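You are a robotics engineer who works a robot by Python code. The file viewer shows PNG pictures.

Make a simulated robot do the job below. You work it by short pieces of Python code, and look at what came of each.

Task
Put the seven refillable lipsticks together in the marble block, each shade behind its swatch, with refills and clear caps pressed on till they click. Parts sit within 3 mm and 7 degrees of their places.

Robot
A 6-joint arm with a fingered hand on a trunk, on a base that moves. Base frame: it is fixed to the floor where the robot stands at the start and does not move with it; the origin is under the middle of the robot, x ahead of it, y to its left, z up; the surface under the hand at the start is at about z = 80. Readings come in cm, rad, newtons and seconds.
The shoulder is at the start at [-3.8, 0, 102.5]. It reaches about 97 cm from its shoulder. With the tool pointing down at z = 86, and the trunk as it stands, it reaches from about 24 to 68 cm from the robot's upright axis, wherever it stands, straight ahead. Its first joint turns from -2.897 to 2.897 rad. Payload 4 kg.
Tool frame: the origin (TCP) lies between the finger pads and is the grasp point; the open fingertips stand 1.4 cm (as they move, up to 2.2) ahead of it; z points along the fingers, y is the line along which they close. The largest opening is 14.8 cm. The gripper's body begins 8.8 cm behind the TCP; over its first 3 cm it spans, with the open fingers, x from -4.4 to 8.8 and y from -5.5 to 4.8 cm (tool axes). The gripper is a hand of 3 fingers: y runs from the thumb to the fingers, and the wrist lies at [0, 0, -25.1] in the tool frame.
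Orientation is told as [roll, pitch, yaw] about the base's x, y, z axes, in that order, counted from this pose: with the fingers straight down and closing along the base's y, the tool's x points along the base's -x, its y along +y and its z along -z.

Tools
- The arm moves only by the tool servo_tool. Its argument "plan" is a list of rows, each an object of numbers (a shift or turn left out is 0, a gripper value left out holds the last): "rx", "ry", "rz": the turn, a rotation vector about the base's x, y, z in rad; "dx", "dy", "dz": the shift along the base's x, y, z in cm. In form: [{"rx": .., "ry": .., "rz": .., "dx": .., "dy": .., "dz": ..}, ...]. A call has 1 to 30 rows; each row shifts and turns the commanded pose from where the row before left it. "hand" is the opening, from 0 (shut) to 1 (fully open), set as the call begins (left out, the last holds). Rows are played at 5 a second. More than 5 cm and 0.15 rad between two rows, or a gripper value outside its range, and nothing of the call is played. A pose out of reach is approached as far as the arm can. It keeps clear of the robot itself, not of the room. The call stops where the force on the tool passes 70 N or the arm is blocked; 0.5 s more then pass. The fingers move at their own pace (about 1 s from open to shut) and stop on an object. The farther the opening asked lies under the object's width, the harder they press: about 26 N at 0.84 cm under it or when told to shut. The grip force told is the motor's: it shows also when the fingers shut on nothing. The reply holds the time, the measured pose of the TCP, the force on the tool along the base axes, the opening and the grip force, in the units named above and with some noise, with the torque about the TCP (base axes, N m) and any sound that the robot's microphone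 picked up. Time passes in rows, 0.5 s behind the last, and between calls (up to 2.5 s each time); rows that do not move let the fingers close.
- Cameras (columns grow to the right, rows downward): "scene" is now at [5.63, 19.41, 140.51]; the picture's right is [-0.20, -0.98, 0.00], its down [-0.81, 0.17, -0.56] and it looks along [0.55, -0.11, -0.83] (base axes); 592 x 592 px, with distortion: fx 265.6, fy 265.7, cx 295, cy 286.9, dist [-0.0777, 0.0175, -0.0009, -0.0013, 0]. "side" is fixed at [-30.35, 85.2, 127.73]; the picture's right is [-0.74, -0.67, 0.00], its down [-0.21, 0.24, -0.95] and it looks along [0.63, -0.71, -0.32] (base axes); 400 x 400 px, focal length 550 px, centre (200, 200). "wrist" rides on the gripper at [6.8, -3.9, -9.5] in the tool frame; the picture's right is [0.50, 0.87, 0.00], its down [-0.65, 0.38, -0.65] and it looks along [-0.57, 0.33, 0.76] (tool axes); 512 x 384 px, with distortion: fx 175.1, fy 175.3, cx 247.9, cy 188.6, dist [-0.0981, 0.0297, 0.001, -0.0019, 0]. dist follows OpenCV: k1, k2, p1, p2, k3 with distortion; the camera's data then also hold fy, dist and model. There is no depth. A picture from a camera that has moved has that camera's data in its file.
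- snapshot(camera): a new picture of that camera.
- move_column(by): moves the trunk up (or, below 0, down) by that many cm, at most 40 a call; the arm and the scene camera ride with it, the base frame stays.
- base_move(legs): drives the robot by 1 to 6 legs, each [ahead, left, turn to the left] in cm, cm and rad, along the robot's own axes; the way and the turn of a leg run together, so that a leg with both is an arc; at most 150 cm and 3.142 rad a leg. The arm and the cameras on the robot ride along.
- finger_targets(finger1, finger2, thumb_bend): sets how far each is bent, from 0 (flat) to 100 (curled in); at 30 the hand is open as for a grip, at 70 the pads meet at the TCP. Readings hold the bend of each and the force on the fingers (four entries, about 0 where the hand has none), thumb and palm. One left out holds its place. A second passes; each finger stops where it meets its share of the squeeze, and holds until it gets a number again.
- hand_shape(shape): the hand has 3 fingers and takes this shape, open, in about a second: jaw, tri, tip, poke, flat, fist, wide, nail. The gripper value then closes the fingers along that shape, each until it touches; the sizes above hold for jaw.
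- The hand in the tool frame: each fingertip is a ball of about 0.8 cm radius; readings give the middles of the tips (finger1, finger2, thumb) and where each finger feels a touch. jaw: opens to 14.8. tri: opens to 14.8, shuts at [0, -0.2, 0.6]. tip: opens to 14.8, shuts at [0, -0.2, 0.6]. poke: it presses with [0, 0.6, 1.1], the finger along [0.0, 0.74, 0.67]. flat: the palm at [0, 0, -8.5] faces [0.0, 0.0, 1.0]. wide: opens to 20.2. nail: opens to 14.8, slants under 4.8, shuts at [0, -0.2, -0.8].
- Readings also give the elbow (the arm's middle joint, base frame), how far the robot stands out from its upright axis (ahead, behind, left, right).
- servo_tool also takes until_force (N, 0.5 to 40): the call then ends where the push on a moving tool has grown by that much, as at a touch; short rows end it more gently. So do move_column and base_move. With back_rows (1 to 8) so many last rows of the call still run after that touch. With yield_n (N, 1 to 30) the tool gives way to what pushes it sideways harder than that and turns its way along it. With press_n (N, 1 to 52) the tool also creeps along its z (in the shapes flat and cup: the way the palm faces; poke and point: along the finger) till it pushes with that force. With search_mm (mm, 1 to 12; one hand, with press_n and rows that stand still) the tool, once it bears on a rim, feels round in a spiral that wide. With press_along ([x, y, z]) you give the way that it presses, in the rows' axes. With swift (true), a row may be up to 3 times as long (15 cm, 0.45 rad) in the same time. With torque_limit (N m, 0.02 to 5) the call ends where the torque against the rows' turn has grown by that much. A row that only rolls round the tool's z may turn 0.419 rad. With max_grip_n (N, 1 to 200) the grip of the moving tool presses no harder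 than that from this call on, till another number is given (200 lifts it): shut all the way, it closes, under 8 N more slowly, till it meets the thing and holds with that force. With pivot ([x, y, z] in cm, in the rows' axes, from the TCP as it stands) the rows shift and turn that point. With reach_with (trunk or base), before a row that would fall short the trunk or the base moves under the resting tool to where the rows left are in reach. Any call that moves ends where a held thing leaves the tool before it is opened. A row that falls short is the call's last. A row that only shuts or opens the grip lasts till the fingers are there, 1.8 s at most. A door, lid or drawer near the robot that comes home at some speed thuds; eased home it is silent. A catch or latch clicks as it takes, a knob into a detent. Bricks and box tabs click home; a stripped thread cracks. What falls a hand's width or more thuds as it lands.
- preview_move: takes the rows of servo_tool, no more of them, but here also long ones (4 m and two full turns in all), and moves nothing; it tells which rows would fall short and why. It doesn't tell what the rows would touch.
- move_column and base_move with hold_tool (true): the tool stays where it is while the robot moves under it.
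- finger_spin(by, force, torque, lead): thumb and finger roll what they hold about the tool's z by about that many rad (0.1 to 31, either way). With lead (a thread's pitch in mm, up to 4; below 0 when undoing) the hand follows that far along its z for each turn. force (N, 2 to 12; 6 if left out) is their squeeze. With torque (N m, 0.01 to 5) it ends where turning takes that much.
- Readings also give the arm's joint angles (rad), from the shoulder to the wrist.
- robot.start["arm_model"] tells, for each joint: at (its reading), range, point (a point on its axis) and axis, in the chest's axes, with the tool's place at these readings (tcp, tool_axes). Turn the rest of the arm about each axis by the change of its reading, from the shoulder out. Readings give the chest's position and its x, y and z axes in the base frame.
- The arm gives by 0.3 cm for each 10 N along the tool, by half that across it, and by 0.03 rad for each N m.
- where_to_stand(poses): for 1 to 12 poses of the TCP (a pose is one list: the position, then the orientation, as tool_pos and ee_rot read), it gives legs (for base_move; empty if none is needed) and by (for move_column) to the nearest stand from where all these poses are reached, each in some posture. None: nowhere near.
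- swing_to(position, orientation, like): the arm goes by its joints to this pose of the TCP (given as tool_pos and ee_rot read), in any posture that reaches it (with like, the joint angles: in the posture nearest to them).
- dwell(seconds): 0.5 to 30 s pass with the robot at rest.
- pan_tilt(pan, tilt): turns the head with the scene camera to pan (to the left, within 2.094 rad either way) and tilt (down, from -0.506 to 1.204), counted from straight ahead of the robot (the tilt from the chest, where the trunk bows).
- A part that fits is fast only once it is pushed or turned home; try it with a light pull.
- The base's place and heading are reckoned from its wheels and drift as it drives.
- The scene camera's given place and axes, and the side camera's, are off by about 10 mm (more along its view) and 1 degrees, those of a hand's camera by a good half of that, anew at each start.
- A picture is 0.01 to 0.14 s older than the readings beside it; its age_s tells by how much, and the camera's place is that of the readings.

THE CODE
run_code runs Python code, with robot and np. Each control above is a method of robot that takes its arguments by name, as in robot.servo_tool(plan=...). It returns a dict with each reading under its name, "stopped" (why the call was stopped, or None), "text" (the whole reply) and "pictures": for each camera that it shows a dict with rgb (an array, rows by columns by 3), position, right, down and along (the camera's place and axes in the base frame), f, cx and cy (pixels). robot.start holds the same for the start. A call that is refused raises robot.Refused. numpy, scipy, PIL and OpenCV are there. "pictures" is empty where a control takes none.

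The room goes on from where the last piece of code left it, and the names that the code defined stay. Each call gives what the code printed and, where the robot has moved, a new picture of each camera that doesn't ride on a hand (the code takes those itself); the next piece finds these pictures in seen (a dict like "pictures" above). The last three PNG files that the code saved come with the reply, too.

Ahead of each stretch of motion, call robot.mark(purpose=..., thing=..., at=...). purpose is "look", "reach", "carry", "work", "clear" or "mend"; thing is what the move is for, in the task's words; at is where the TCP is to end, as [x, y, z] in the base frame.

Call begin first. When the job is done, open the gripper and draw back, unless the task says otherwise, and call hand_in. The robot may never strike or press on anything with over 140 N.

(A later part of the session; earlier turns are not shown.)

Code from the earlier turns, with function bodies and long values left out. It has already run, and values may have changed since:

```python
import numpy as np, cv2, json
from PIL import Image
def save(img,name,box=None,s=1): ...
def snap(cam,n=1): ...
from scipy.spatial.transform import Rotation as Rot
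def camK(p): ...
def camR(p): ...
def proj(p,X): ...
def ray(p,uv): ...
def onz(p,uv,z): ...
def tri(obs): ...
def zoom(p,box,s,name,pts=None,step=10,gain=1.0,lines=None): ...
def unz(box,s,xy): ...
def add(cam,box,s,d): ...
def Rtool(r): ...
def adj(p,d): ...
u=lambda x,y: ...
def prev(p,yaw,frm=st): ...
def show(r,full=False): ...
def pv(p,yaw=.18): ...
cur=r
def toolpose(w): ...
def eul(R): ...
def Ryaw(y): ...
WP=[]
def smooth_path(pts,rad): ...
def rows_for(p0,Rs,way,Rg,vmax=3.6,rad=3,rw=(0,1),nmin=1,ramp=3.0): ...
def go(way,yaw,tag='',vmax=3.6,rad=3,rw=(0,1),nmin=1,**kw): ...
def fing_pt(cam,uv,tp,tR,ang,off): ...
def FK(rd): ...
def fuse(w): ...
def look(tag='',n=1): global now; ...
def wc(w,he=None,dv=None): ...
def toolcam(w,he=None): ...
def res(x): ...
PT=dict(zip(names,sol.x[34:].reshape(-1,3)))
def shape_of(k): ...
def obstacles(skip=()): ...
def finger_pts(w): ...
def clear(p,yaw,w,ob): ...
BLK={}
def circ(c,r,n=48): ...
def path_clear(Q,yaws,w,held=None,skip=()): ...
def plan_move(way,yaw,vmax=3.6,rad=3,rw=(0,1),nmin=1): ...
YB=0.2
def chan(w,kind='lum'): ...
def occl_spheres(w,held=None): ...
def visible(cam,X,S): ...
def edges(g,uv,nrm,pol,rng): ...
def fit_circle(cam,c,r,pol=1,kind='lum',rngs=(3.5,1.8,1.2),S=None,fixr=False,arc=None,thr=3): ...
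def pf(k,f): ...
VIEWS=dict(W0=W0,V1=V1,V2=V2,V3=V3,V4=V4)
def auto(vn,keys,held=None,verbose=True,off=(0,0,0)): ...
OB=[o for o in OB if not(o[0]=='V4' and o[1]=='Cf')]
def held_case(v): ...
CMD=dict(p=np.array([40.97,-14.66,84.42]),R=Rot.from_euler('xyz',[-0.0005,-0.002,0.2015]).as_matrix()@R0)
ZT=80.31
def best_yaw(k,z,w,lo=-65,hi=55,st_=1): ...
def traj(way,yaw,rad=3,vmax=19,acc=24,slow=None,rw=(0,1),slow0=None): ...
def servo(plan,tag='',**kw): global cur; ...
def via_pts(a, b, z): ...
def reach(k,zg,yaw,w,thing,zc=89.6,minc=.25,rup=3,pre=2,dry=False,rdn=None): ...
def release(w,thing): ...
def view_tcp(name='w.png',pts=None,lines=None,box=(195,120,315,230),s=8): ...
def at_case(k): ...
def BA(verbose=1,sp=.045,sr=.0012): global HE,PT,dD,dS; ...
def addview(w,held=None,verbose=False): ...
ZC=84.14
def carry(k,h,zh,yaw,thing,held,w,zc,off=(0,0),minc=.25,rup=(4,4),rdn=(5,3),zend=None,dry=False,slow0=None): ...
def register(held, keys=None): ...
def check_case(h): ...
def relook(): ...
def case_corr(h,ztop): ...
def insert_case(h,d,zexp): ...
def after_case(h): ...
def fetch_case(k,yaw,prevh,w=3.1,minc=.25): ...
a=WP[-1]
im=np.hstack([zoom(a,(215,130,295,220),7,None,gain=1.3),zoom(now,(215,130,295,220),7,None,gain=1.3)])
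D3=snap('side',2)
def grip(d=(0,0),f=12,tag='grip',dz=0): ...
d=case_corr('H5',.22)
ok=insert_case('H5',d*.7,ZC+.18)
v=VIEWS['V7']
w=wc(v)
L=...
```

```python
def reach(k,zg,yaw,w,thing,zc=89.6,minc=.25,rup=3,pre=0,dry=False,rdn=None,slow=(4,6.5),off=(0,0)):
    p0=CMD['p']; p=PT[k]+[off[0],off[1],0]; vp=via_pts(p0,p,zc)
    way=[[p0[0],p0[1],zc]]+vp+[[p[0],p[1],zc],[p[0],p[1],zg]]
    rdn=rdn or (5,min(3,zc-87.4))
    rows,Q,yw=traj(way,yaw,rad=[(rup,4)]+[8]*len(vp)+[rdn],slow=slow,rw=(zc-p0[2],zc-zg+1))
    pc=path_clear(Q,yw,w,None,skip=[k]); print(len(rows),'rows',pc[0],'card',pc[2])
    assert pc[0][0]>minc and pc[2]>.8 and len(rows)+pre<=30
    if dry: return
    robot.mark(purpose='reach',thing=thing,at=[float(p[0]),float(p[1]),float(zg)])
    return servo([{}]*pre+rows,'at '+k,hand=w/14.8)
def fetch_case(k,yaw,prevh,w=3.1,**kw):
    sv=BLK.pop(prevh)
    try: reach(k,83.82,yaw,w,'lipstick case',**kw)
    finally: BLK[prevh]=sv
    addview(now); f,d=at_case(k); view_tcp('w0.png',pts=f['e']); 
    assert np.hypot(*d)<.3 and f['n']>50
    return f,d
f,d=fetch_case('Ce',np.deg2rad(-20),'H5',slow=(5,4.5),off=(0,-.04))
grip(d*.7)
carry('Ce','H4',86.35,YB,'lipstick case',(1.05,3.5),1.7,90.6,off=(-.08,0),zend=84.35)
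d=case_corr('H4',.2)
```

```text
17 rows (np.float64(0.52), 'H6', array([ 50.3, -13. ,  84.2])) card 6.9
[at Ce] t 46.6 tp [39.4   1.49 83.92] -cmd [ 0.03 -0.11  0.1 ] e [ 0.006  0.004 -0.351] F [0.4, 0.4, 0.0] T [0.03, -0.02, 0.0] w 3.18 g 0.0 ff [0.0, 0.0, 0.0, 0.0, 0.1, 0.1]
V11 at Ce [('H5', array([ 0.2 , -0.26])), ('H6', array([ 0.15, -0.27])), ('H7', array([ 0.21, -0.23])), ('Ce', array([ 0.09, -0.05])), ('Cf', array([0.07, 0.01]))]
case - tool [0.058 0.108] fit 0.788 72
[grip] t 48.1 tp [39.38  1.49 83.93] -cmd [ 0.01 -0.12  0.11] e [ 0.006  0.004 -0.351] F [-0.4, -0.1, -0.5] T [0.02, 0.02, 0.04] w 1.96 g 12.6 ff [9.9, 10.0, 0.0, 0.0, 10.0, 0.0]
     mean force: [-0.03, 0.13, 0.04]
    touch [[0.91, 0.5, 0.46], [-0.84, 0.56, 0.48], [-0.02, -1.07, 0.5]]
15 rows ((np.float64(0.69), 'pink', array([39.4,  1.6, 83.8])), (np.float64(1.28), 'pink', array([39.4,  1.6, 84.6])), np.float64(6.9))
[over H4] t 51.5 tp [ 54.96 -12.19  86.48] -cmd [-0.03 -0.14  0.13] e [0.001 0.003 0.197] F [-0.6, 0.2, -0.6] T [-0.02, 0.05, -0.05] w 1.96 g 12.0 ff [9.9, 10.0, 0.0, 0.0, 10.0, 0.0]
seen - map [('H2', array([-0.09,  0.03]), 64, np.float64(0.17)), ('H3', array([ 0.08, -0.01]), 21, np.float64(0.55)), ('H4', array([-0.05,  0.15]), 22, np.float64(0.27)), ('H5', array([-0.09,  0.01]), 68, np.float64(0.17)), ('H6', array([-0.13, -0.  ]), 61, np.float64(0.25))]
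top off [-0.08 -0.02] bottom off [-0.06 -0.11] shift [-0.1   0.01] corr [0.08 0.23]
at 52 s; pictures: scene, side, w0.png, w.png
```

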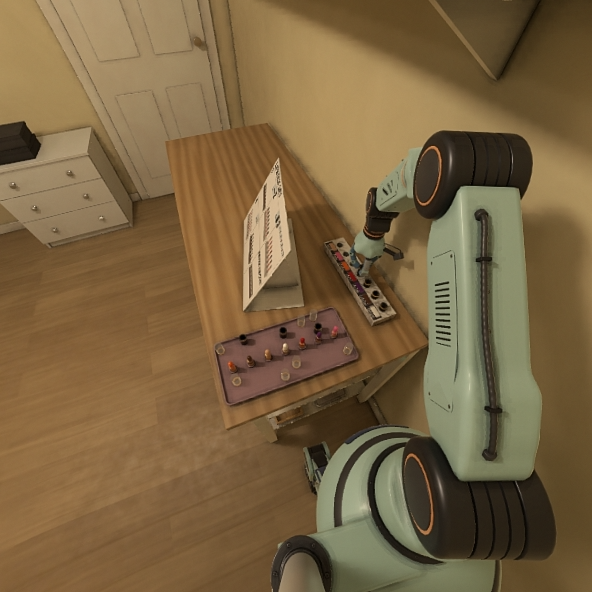

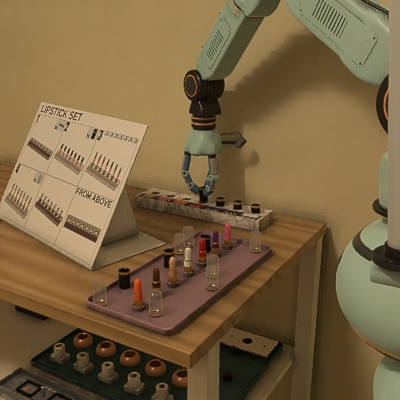

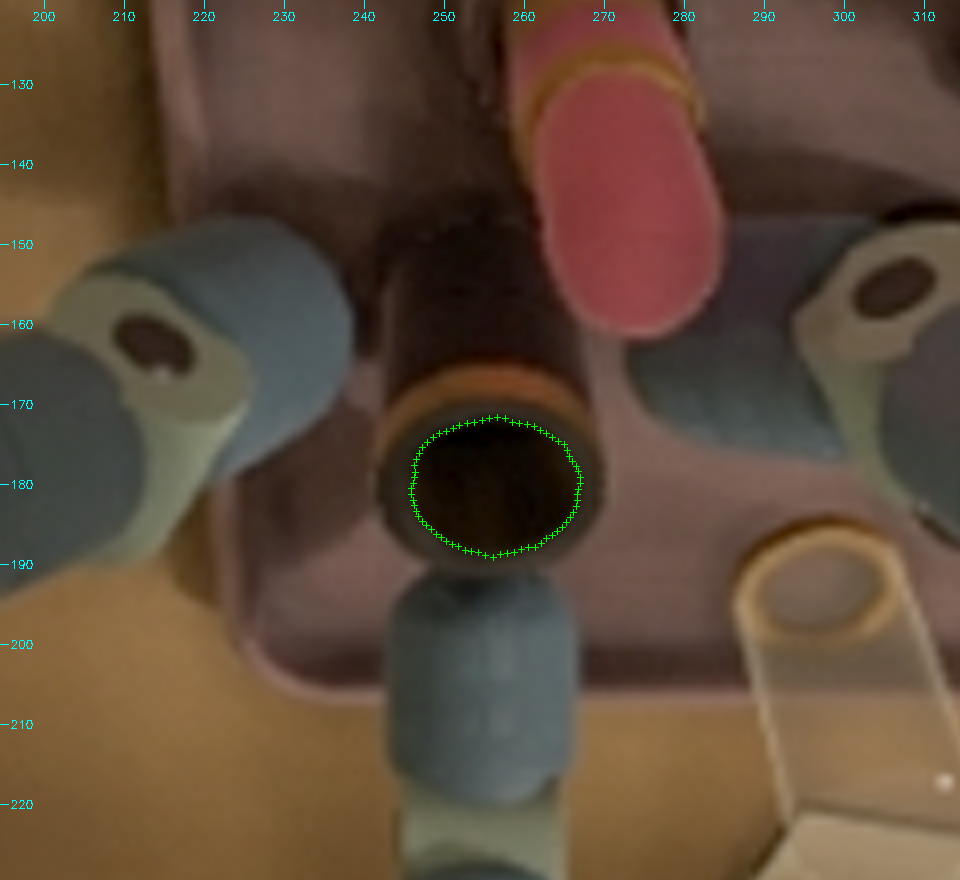

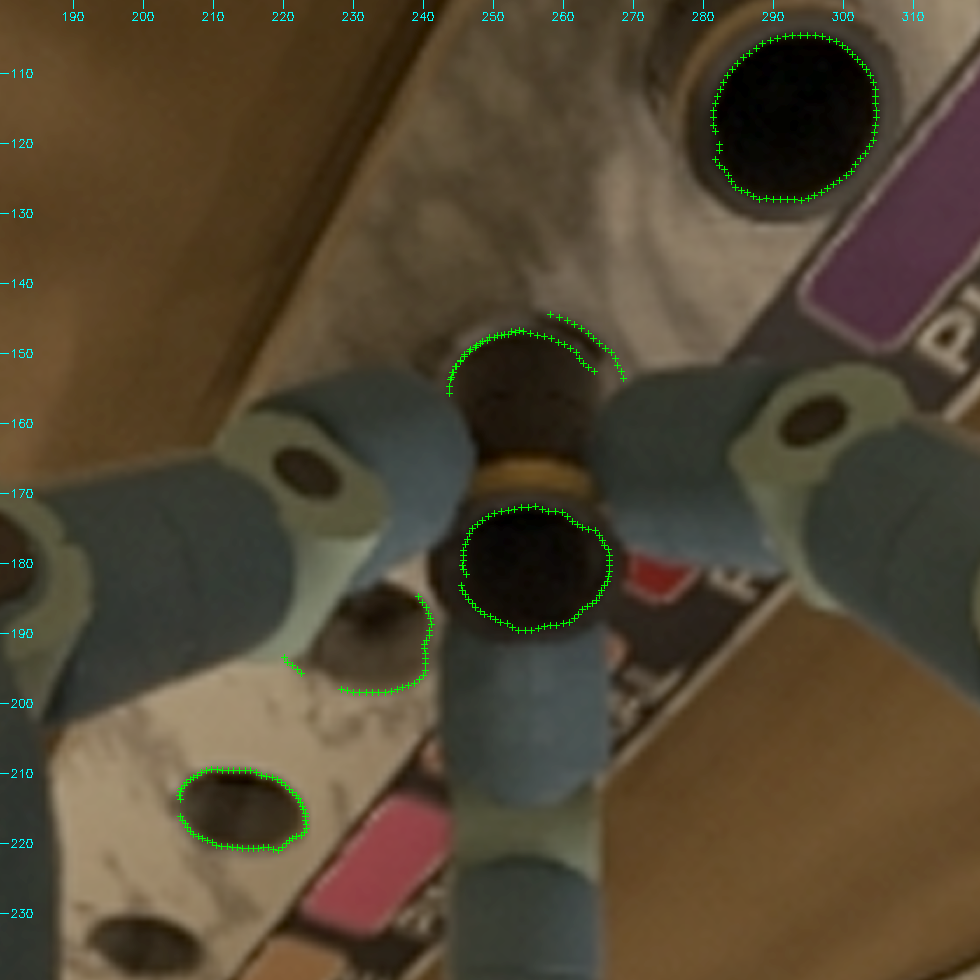

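```python
def sync(g=.5):
    CMD['p']=CMD['p']+g*(now['tp']-CMD['p']); e=Rot.from_matrix(now['tR']@CMD['R'].T).as_rotvec(); CMD['R']=Rot.from_rotvec(g*e).as_matrix()@CMD['R']
OB=[o for o in OB if not (o[0]=='V11' and o[1][0]=='H')]
sync(.8)
d=case_corr('H4',.33)
ok=insert_case('H4',d*.85,ZC+.33); assert ok
after_case('H4'); sync(.6); view_tcp('w2.png')
y,c,_=best_yaw('Cd',83.9,2.9,50,70); print(np.rad2deg(y),c)
for yy in (57,59,61,63,65): print(yy,[clear([*PT['Cd'][:2],83.9],np.deg2rad(yy),2.9,[o for o in obstacles(['Cd']) if o[4]==n])[0].round(2) for n in ('purple','K5','K6','pink','red')])
print(robot.preview_move(plan=[dict(dz=5),dict(dx=PT['Cd'][0]-CMD['p'][0],dy=PT['Cd'][1]-CMD['p'][1],rz=y-YB),dict(dz=-5.5)])['text'])
```

```text
seen - map [('H2', array([-0.09,  0.03]), 64, np.float64(0.17)), ('H3', array([ 0.08, -0.01]), 21, np.float64(0.55)), ('H4', array([-0.05,  0.15]), 21, np.float64(0.27)), ('H5', array([-0.09,  0.01]), 68, np.float64(0.17)), ('H6', array([-0.13, -0.  ]), 61, np.float64(0.25))]
top off [-0.    0.05] bottom off [-0.01 -0.07] shift [-0.1   0.01] corr [0.02 0.17]
[insert H4] t 53.7 tp [ 55.06 -11.98  84.54] -cmd [0.08 0.03 0.01] e [0.    0.002 0.196] F [0.1, -0.8, 0.9] T [-0.02, -0.02, 0.02] w 1.96 g 12.4 ff [10.1, 10.4, 0.0, 0.0, 10.6, 0.1]
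     stopped in row 9: the force on the tool changed by as much as was asked; the commanded pose now lies on the row's line, as far along as the tool got
   depth vs expected 0.07
[release] t 55.0 tp [ 55.05 -11.87  84.52] -cmd [ 0.07  0.14 -0.01] e [0.    0.002 0.196] F [0.7, -0.7, -0.1] T [0.01, -0.02, -0.01] w 3.18 g 0.1 ff [0.1, 0.0, 0.0, 0.0, 0.1, 0.1]
     mean force: [0.07, -0.14, 0.46]
V12 release [('H1', array([0.01, 0.08])), ('H2', array([-0.02,  0.04])), ('H3', array([-0.01,  0.  ])), ('H4', array([-0.01,  0.16])), ('H5', array([-0.09,  0.01]))]
61.0 0.3251325941559673
57 [np.float64(0.17), np.float64(0.57), np.float64(1.16), np.float64(1.3), np.float64(2.81)]
59 [np.float64(0.25), np.float64(0.46), np.float64(1.28), np.float64(1.17), np.float64(2.67)]
61 [np.float64(0.33), np.float64(0.34), np.float64(1.4), np.float64(1.03), np.float64(2.53)]
63 [np.float64(0.4), np.float64(0.23), np.float64(1.52), np.float64(0.89), np.float64(2.39)]
65 [np.float64(0.48), np.float64(0.12), np.float64(1.63), np.float64(0.75), np.float64(2.25)]
every row is in reach
fingertips at the last pose, as now bent (base frame): [[36.3, 5.2, 83.5], [38.2, 8.6, 83.5], [40.2, 5.2, 83.5]]
at 55 s; pictures: scene, side, w.png, w2.png
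```

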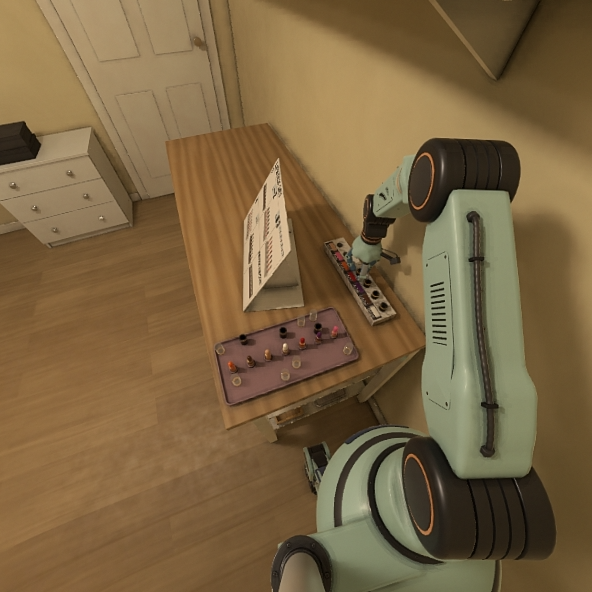

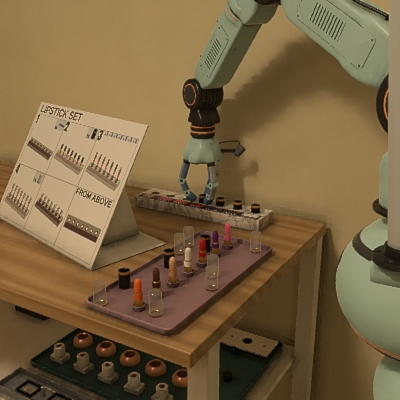

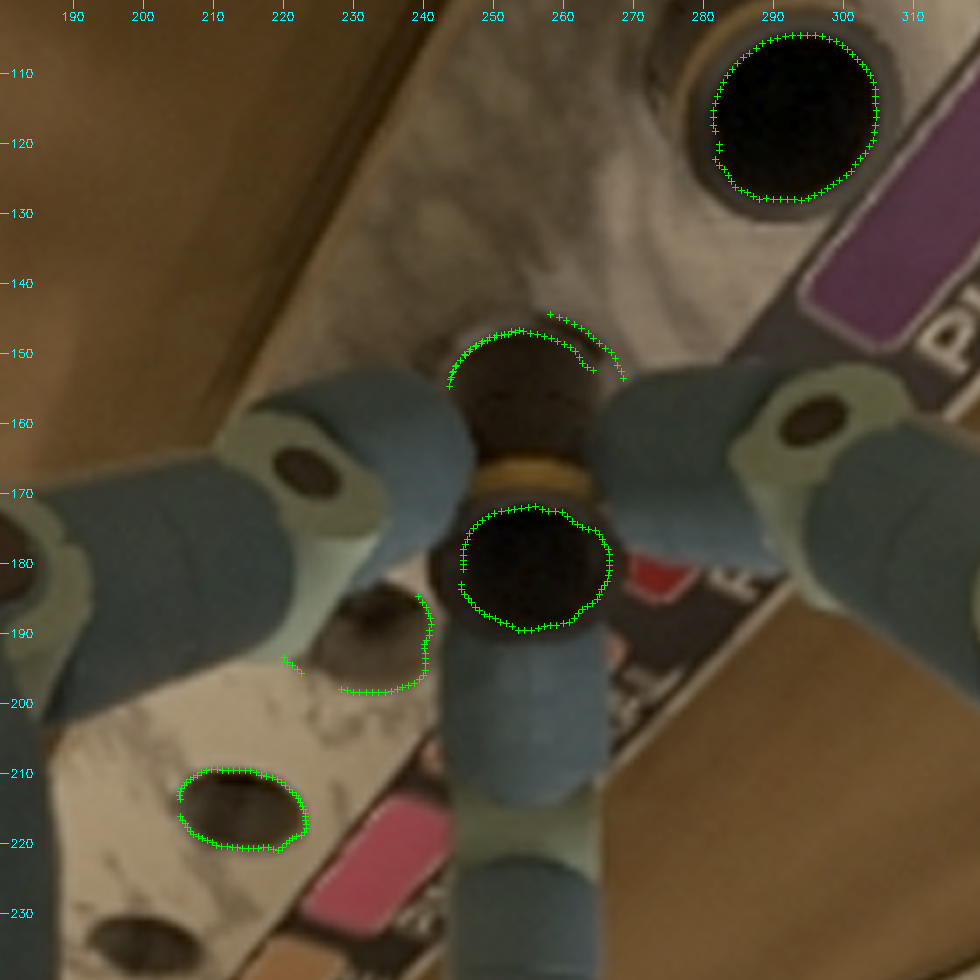

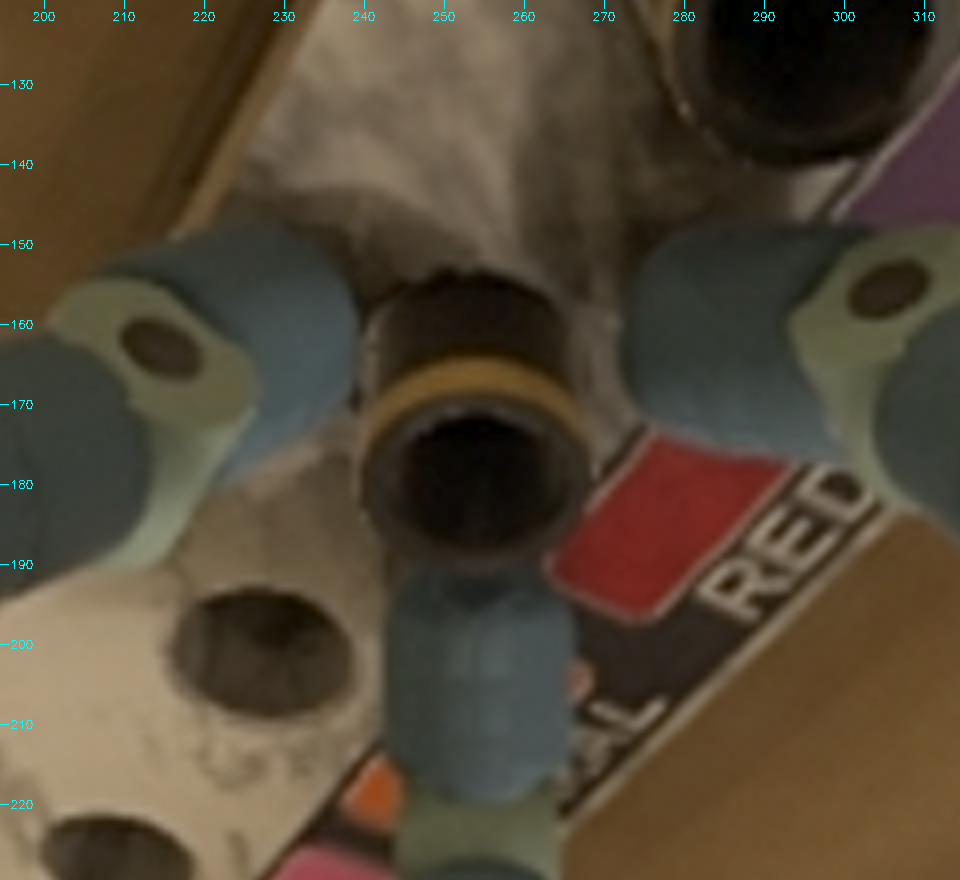

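```python
f,d=fetch_case('Cd',np.deg2rad(61),'H4',w=3.05,slow=(5.5,4.0),off=(0,-.13))
print(now['tp']-PT['Cd'])
zoom(now,(120,60,400,300),4.5,'w2.png',gain=1.3)
D3=snap('side',2); zoom(D3,(165,195,245,275),12,'d.png',gain=1.3)
```

```text
20 rows (np.float64(0.42), 'K5', array([38.2,  6.3, 83.8])) card 4.6
[at Cd] t 59.4 tp [38.21  6.27 83.8 ] -cmd [ 0.02 -0.01 -0.02] e [1.000e-03 1.000e-03 1.068e+00] F [-0.1, -0.5, -0.3] T [0.01, 0.03, -0.02] w 3.27 g 0.1 ff [0.1, 0.0, 0.0, 0.1, 0.0, 0.0]
V13 at Cd [('Cd', array([0.01, 0.01]))]
case - tool [-0.016  0.153] fit 0.778 60
[ 0.02284465 -0.14387518  0.28655891]
at 59 s; pictures: scene, side, w0.png, w2.png, d.png
```

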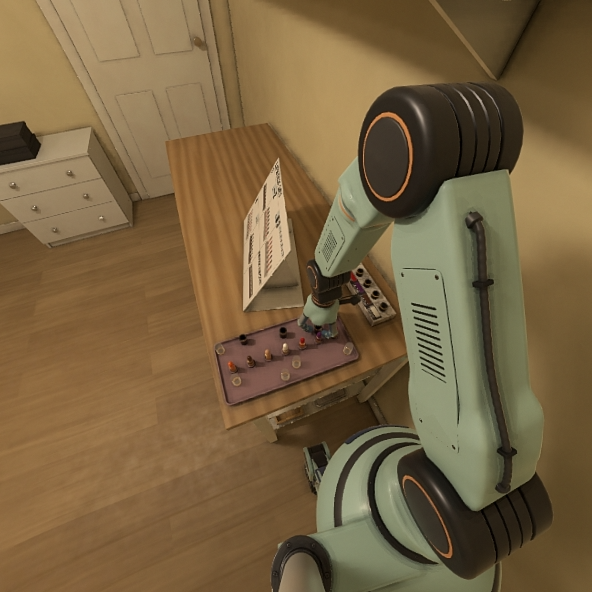

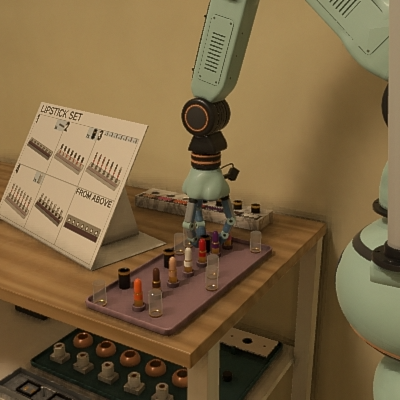

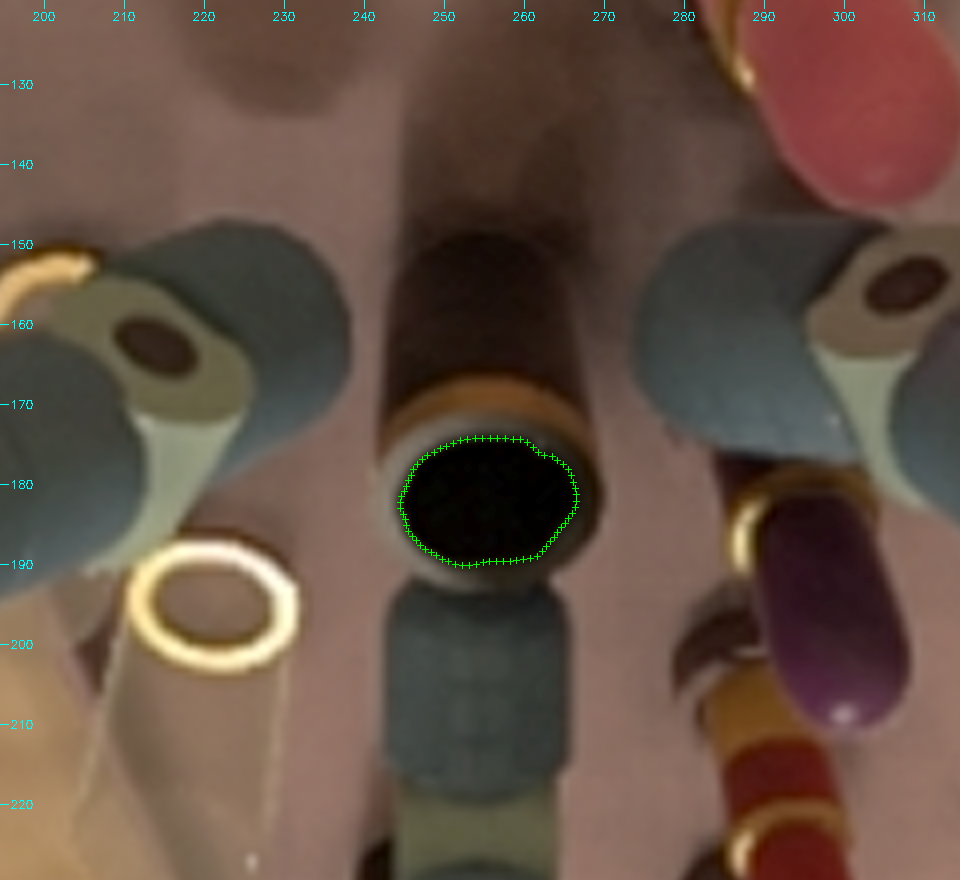

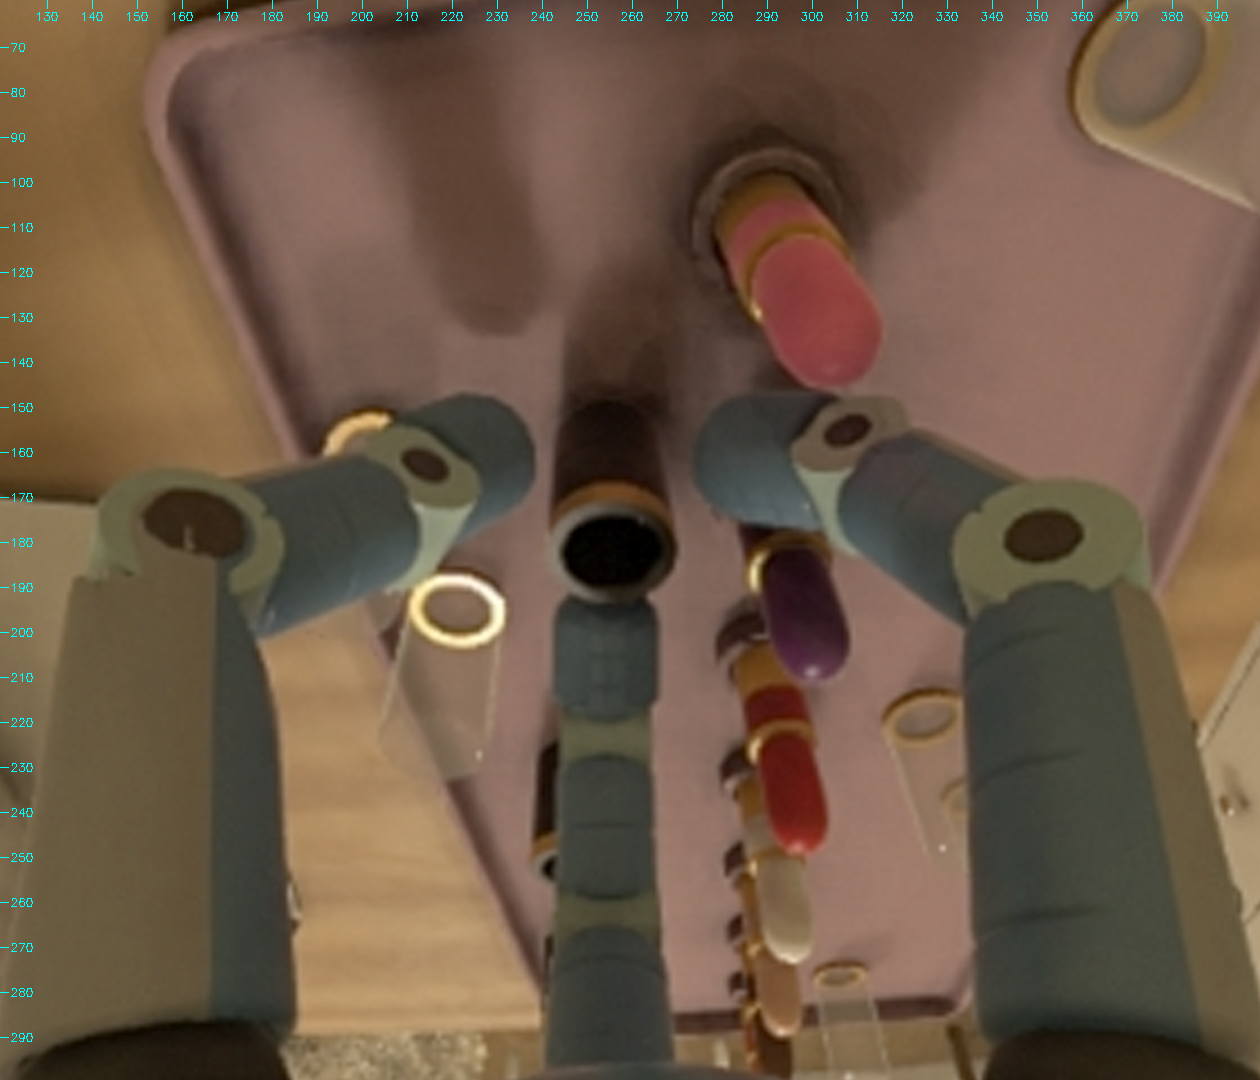

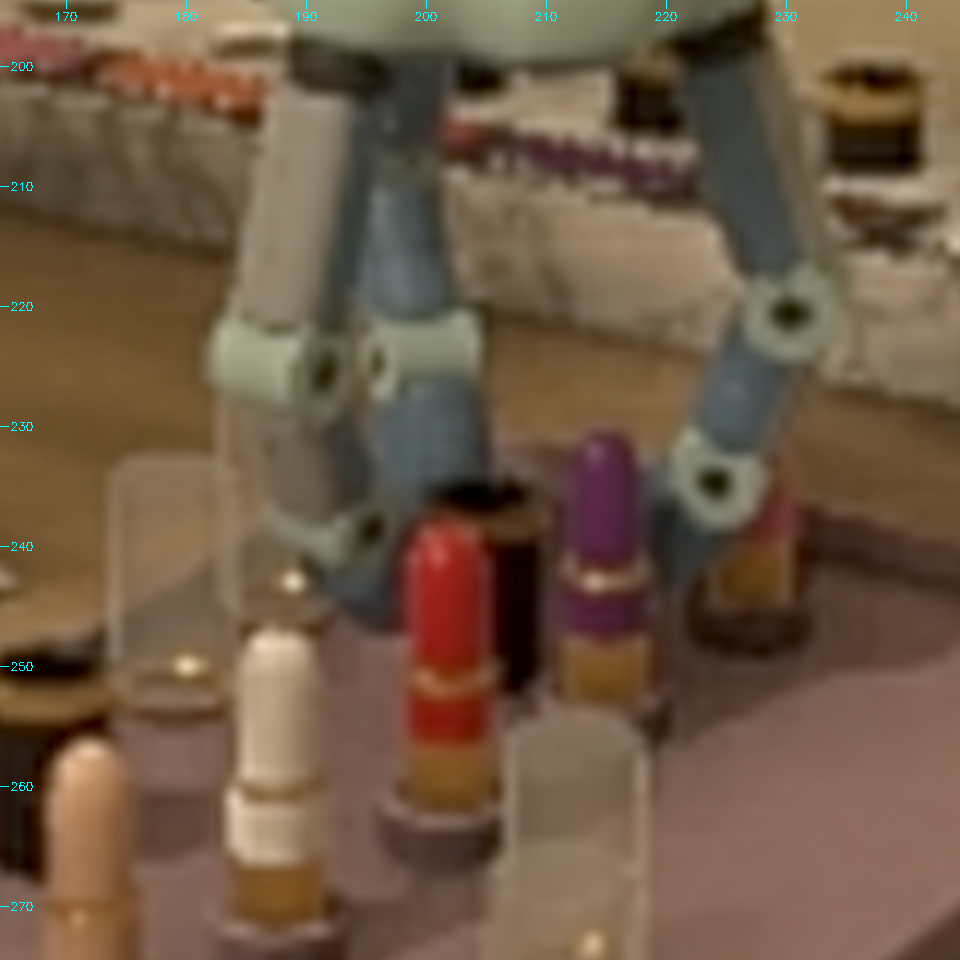

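```python
def place_case(k,h,zc=90.6,off=(-.05,.03),**kw):
    zt=float(np.clip((now['tp'][2]+CMD['p'][2])/2-83.6,.05,.45))
    carry(k,h,86.15+zt,YB,'lipstick case',(1.05,3.2+zt),1.7,zc,off=off,zend=ZC+zt,**kw)
    d=case_corr(h,zt); assert np.hypot(*d)<.35
    ok=insert_case(h,d*.85,ZC+zt); assert ok
    after_case(h); sync(.6); view_tcp('w2.png')
grip((0,.11))
place_case('Cd','H3',rup=(3,4),slow0=(2.5,6))
```

```text
[grip] t 60.5 tp [38.17  6.4  83.81] -cmd [-0.02  0.01 -0.01] e [ 0.    -0.     1.067] F [0.0, 0.5, 0.4] T [0.03, 0.01, 0.0] w 1.89 g 10.8 ff [2.6, 2.6, 0.0, 0.1, 1.9, 0.1]
     mean force: [0.21, -0.29, 0.51]
    touch [[0.86, 0.54, 0.57], [-0.92, 0.54, 0.62], [0.04, -0.92, 0.57]]
18 rows ((np.float64(0.42), 'purple', array([38.2,  6.4, 83.8])), (np.float64(1.07), 'purple', array([38.2,  6.4, 83.8])), np.float64(4.9))
[over H3] t 64.6 tp [ 59.66 -11.13  86.31] -cmd [-0.09 -0.   -0.05] e [0.003 0.001 0.207] F [0.4, 0.3, 0.2] T [0.01, 0.02, 0.02] w 1.95 g 12.1 ff [9.3, 9.9, 0.0, 0.0, 10.7, 0.1]
seen - map [('H1', array([-0.05,  0.03]), 71, np.float64(0.12)), ('H2', array([-0.05, -0.09]), 27, np.float64(0.18)), ('H3', array([-0.06, -0.07]), 17, np.float64(0.53)), ('H4', array([-0.06,  0.07]), 69, np.float64(0.19)), ('H5', array([-0.15,  0.  ]), 64, np.float64(0.23))]
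top off [-0.03  0.09] bottom off [-0.06  0.05] shift [-0.08  0.03] corr [ 0.1  -0.06]
[insert H3] t 66.9 tp [ 59.86 -11.14  84.36] -cmd [0.03 0.03 0.01] e [0.003 0.001 0.206] F [-0.6, 0.6, 0.6] T [-0.05, -0.01, 0.0] w 1.92 g 11.9 ff [9.5, 9.7, 0.0, 0.0, 11.3, 0.1]
     stopped in row 9: the force on the tool changed by as much as was asked; the commanded pose now lies on the row's line, as far along as the tool got
   depth vs expected 0.01
[release] t 68.2 tp [ 59.87 -11.14  84.33] -cmd [ 0.04  0.03 -0.02] e [0.003 0.002 0.206] F [0.7, -0.5, -0.1] T [-0.02, 0.02, 0.01] w 3.02 g 0.0 ff [0.0, 0.0, 0.1, 0.0, 0.1, 0.0]
     mean force: [-0.08, 0.15, 0.84]
V14 release [('H1', array([-0.02,  0.07])), ('H2', array([-0.04,  0.04])), ('H3', array([0.04, 0.13])), ('H4', array([-0.06,  0.12]))]
at 68 s; pictures: scene, side, w.png, w2.png
```

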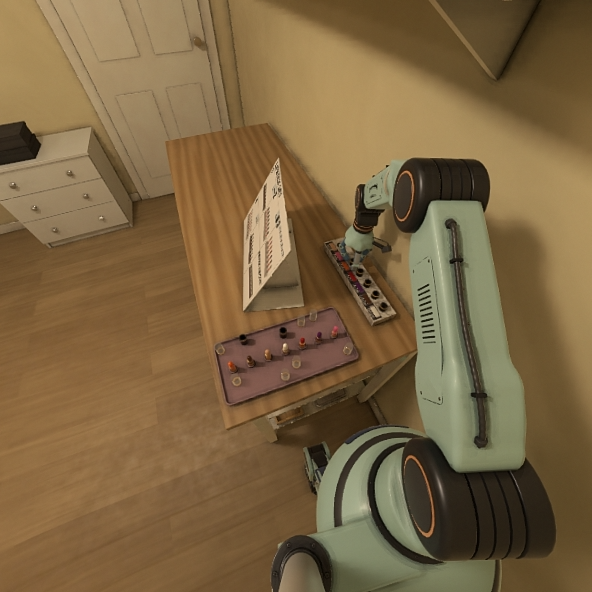

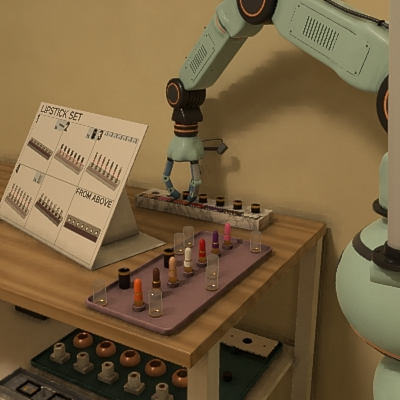

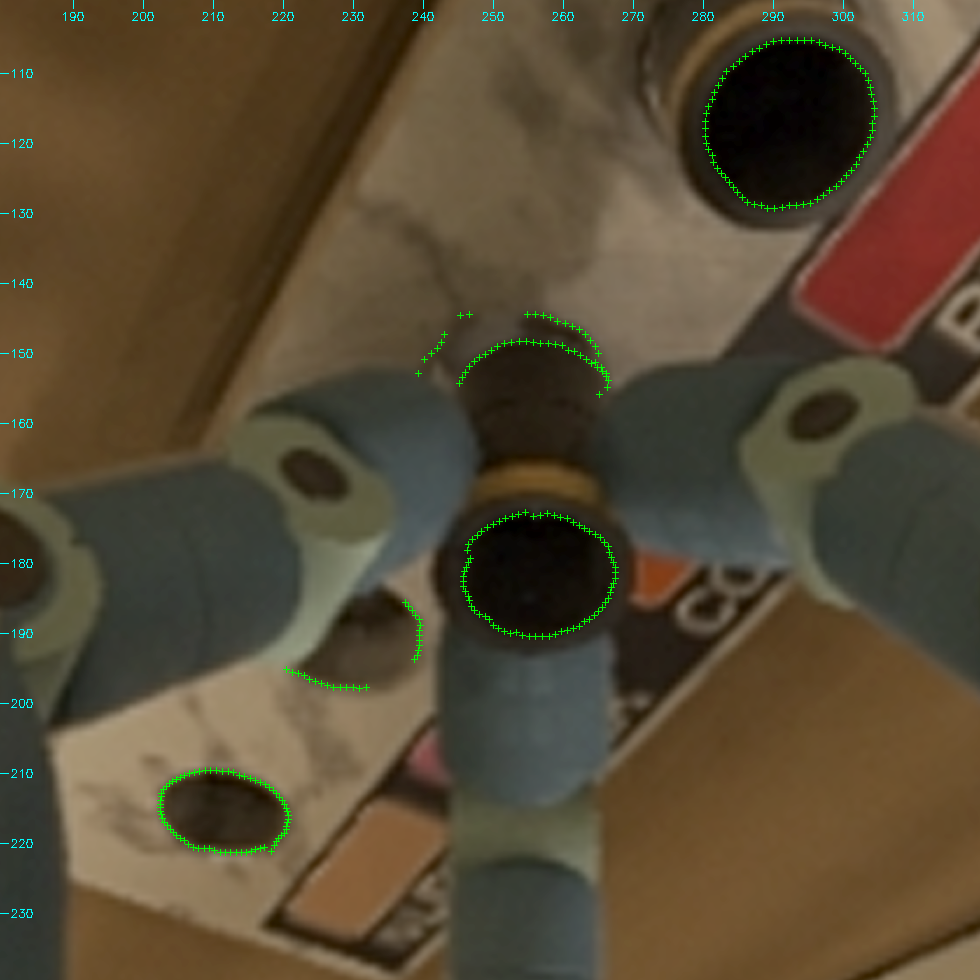

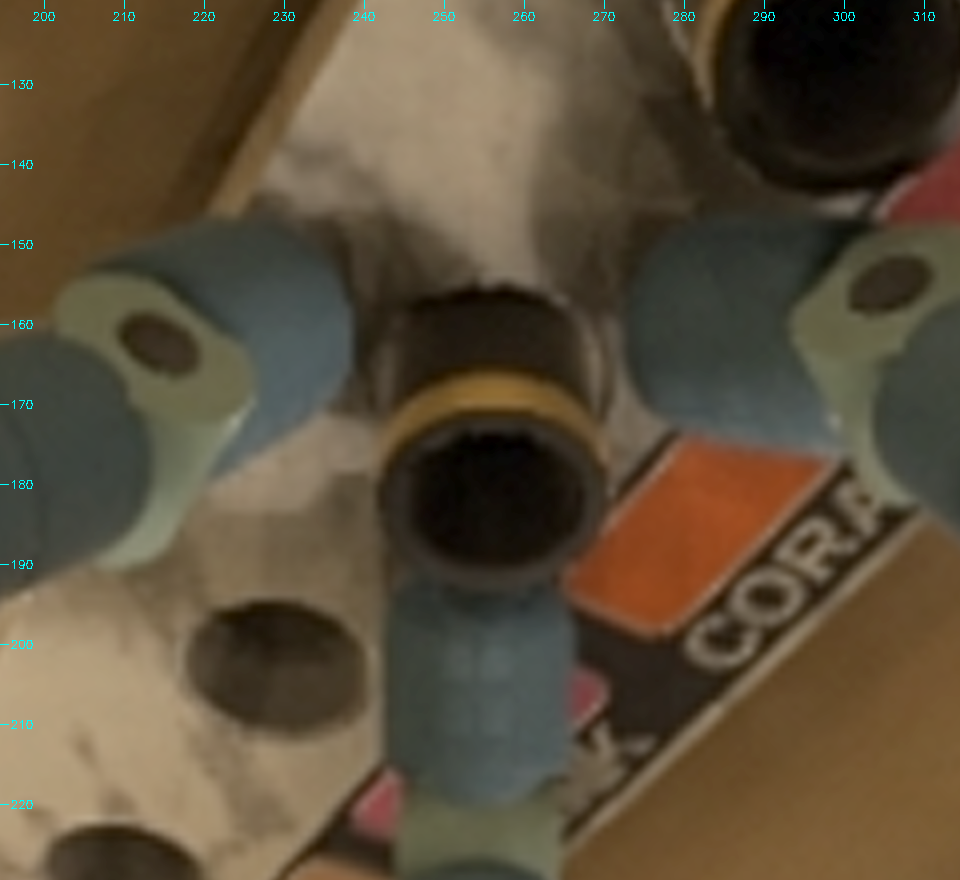

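```python
def via_pts(a,b,z):
    a=np.array(a[:2]); b=np.array(b[:2]); c=np.array([47.3,10.3])
    t=np.linspace(0,1,50)[:,None]; L=a+t*(b-a); d=np.hypot(np.maximum(47.3-L[:,0],0),np.maximum(10.3-L[:,1],0))
    if d.min()>=min(d[0],d[-1],9.5)-.2: return []
    u=(b-a)/np.linalg.norm(b-a); nrm=np.array([u[1],-u[0]]); nrm*=np.sign(nrm@[-1,-1])
    return [[*(c+nrm*11),z]]
sv=BLK.pop('H3'); reach('Cf',83.82,np.deg2rad(-13),3.1,'',dry=True); BLK['H3']=sv
print(via_pts(CMD['p'],PT['Cf'],90),via_pts(PT['Cg'],PT['H1'],90))
f,d=fetch_case('Cf',np.deg2rad(-13),'H3')
grip(d*.7)
place_case('Cf','H2',off=(0,.03))
```

```text
20 rows (np.float64(0.68), 'H4', array([ 59.9, -11.2,  84.3])) card 2.8
[[np.float64(38.56135707381308), np.float64(3.618973147142478), 90]] [[np.float64(38.79930937879073), np.float64(3.318720821906288), 90]]
20 rows (np.float64(0.68), 'H4', array([ 59.9, -11.2,  84.3])) card 2.8
[at Cf] t 72.4 tp [38.78 16.54 83.73] -cmd [ 0.09 -0.01 -0.09] e [ 0.001 -0.001 -0.228] F [-0.4, 0.6, 0.5] T [0.02, -0.01, -0.01] w 2.96 g 0.1 ff [0.0, 0.0, 0.0, 0.0, 0.0, 0.0]
V15 at Cf [('Cf', array([0.05, 0.  ]))]
case - tool [-0.047  0.01 ] fit 0.779 69
[grip] t 73.7 tp [38.8  16.54 83.78] -cmd [ 0.11 -0.   -0.04] e [ 0.002 -0.003 -0.228] F [-0.5, -0.1, 0.5] T [0.02, 0.0, 0.0] w 1.69 g 12.5 ff [11.8, 11.3, 0.0, 0.1, 11.2, 0.0]
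     mean force: [-0.19, 0.05, -0.05]
    touch [[0.82, 0.46, 0.41], [-1.07, 0.73, 0.58], [-0.13, -0.83, 0.58]]
20 rows ((np.float64(1.8), 'white', array([38.7, 16.5, 83.8])), (np.float64(2.72), 'H3', array([ 64.5, -10.2,  87.9])), np.float64(2.5))
[over H2] t 78.1 tp [ 64.49 -10.3   86.17] -cmd [-0.04 -0.08 -0.19] e [0.002 0.001 0.201] F [-0.7, 0.4, -0.6] T [-0.03, 0.03, -0.05] w 1.69 g 12.1 ff [10.9, 11.3, 0.0, 0.0, 10.8, 0.0]
seen - map [('H1', array([-0.03, -0.05]), 28, np.float64(0.52)), ('H2', array([-0.02,  0.1 ]), 20, np.float64(0.3)), ('H3', array([0.03, 0.1 ]), 72, np.float64(0.13)), ('H4', array([-0. ,  0.1]), 41, np.float64(0.32))]
top off [0.09 0.25] bottom off [0.09 0.09] shift [0.02 0.1 ] corr [-0.04 -0.01]
[insert H2] t 80.4 tp [ 64.49 -10.31  84.22] -cmd [-0.01 -0.08  0.01] e [ 0.    -0.     0.201] F [-0.2, -0.6, 0.9] T [-0.03, 0.0, -0.02] w 1.68 g 12.0 ff [10.7, 10.2, 0.0, 0.1, 12.0, 0.1]
     stopped in row 9: the force on the tool changed by as much as was asked; the commanded pose now lies on the row's line, as far along as the tool got
   depth vs expected -0.12
[release] t 81.9 tp [ 64.57 -10.21  84.25] -cmd [0.08 0.03 0.05] e [ 0.    -0.     0.201] F [-0.6, -0.6, 1.7] T [0.01, -0.01, 0.0] w 2.98 g 0.0 ff [0.5, 0.4, 0.0, 0.1, 0.4, 0.0]
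     mean force: [0.11, 0.01, 0.82]
V16 release [('H1', array([0.01, 0.07])), ('H2', array([0.08, 0.17])), ('H3', array([0.04, 0.06]))]
at 82 s; pictures: scene, side, w0.png, w.png, w2.png
```

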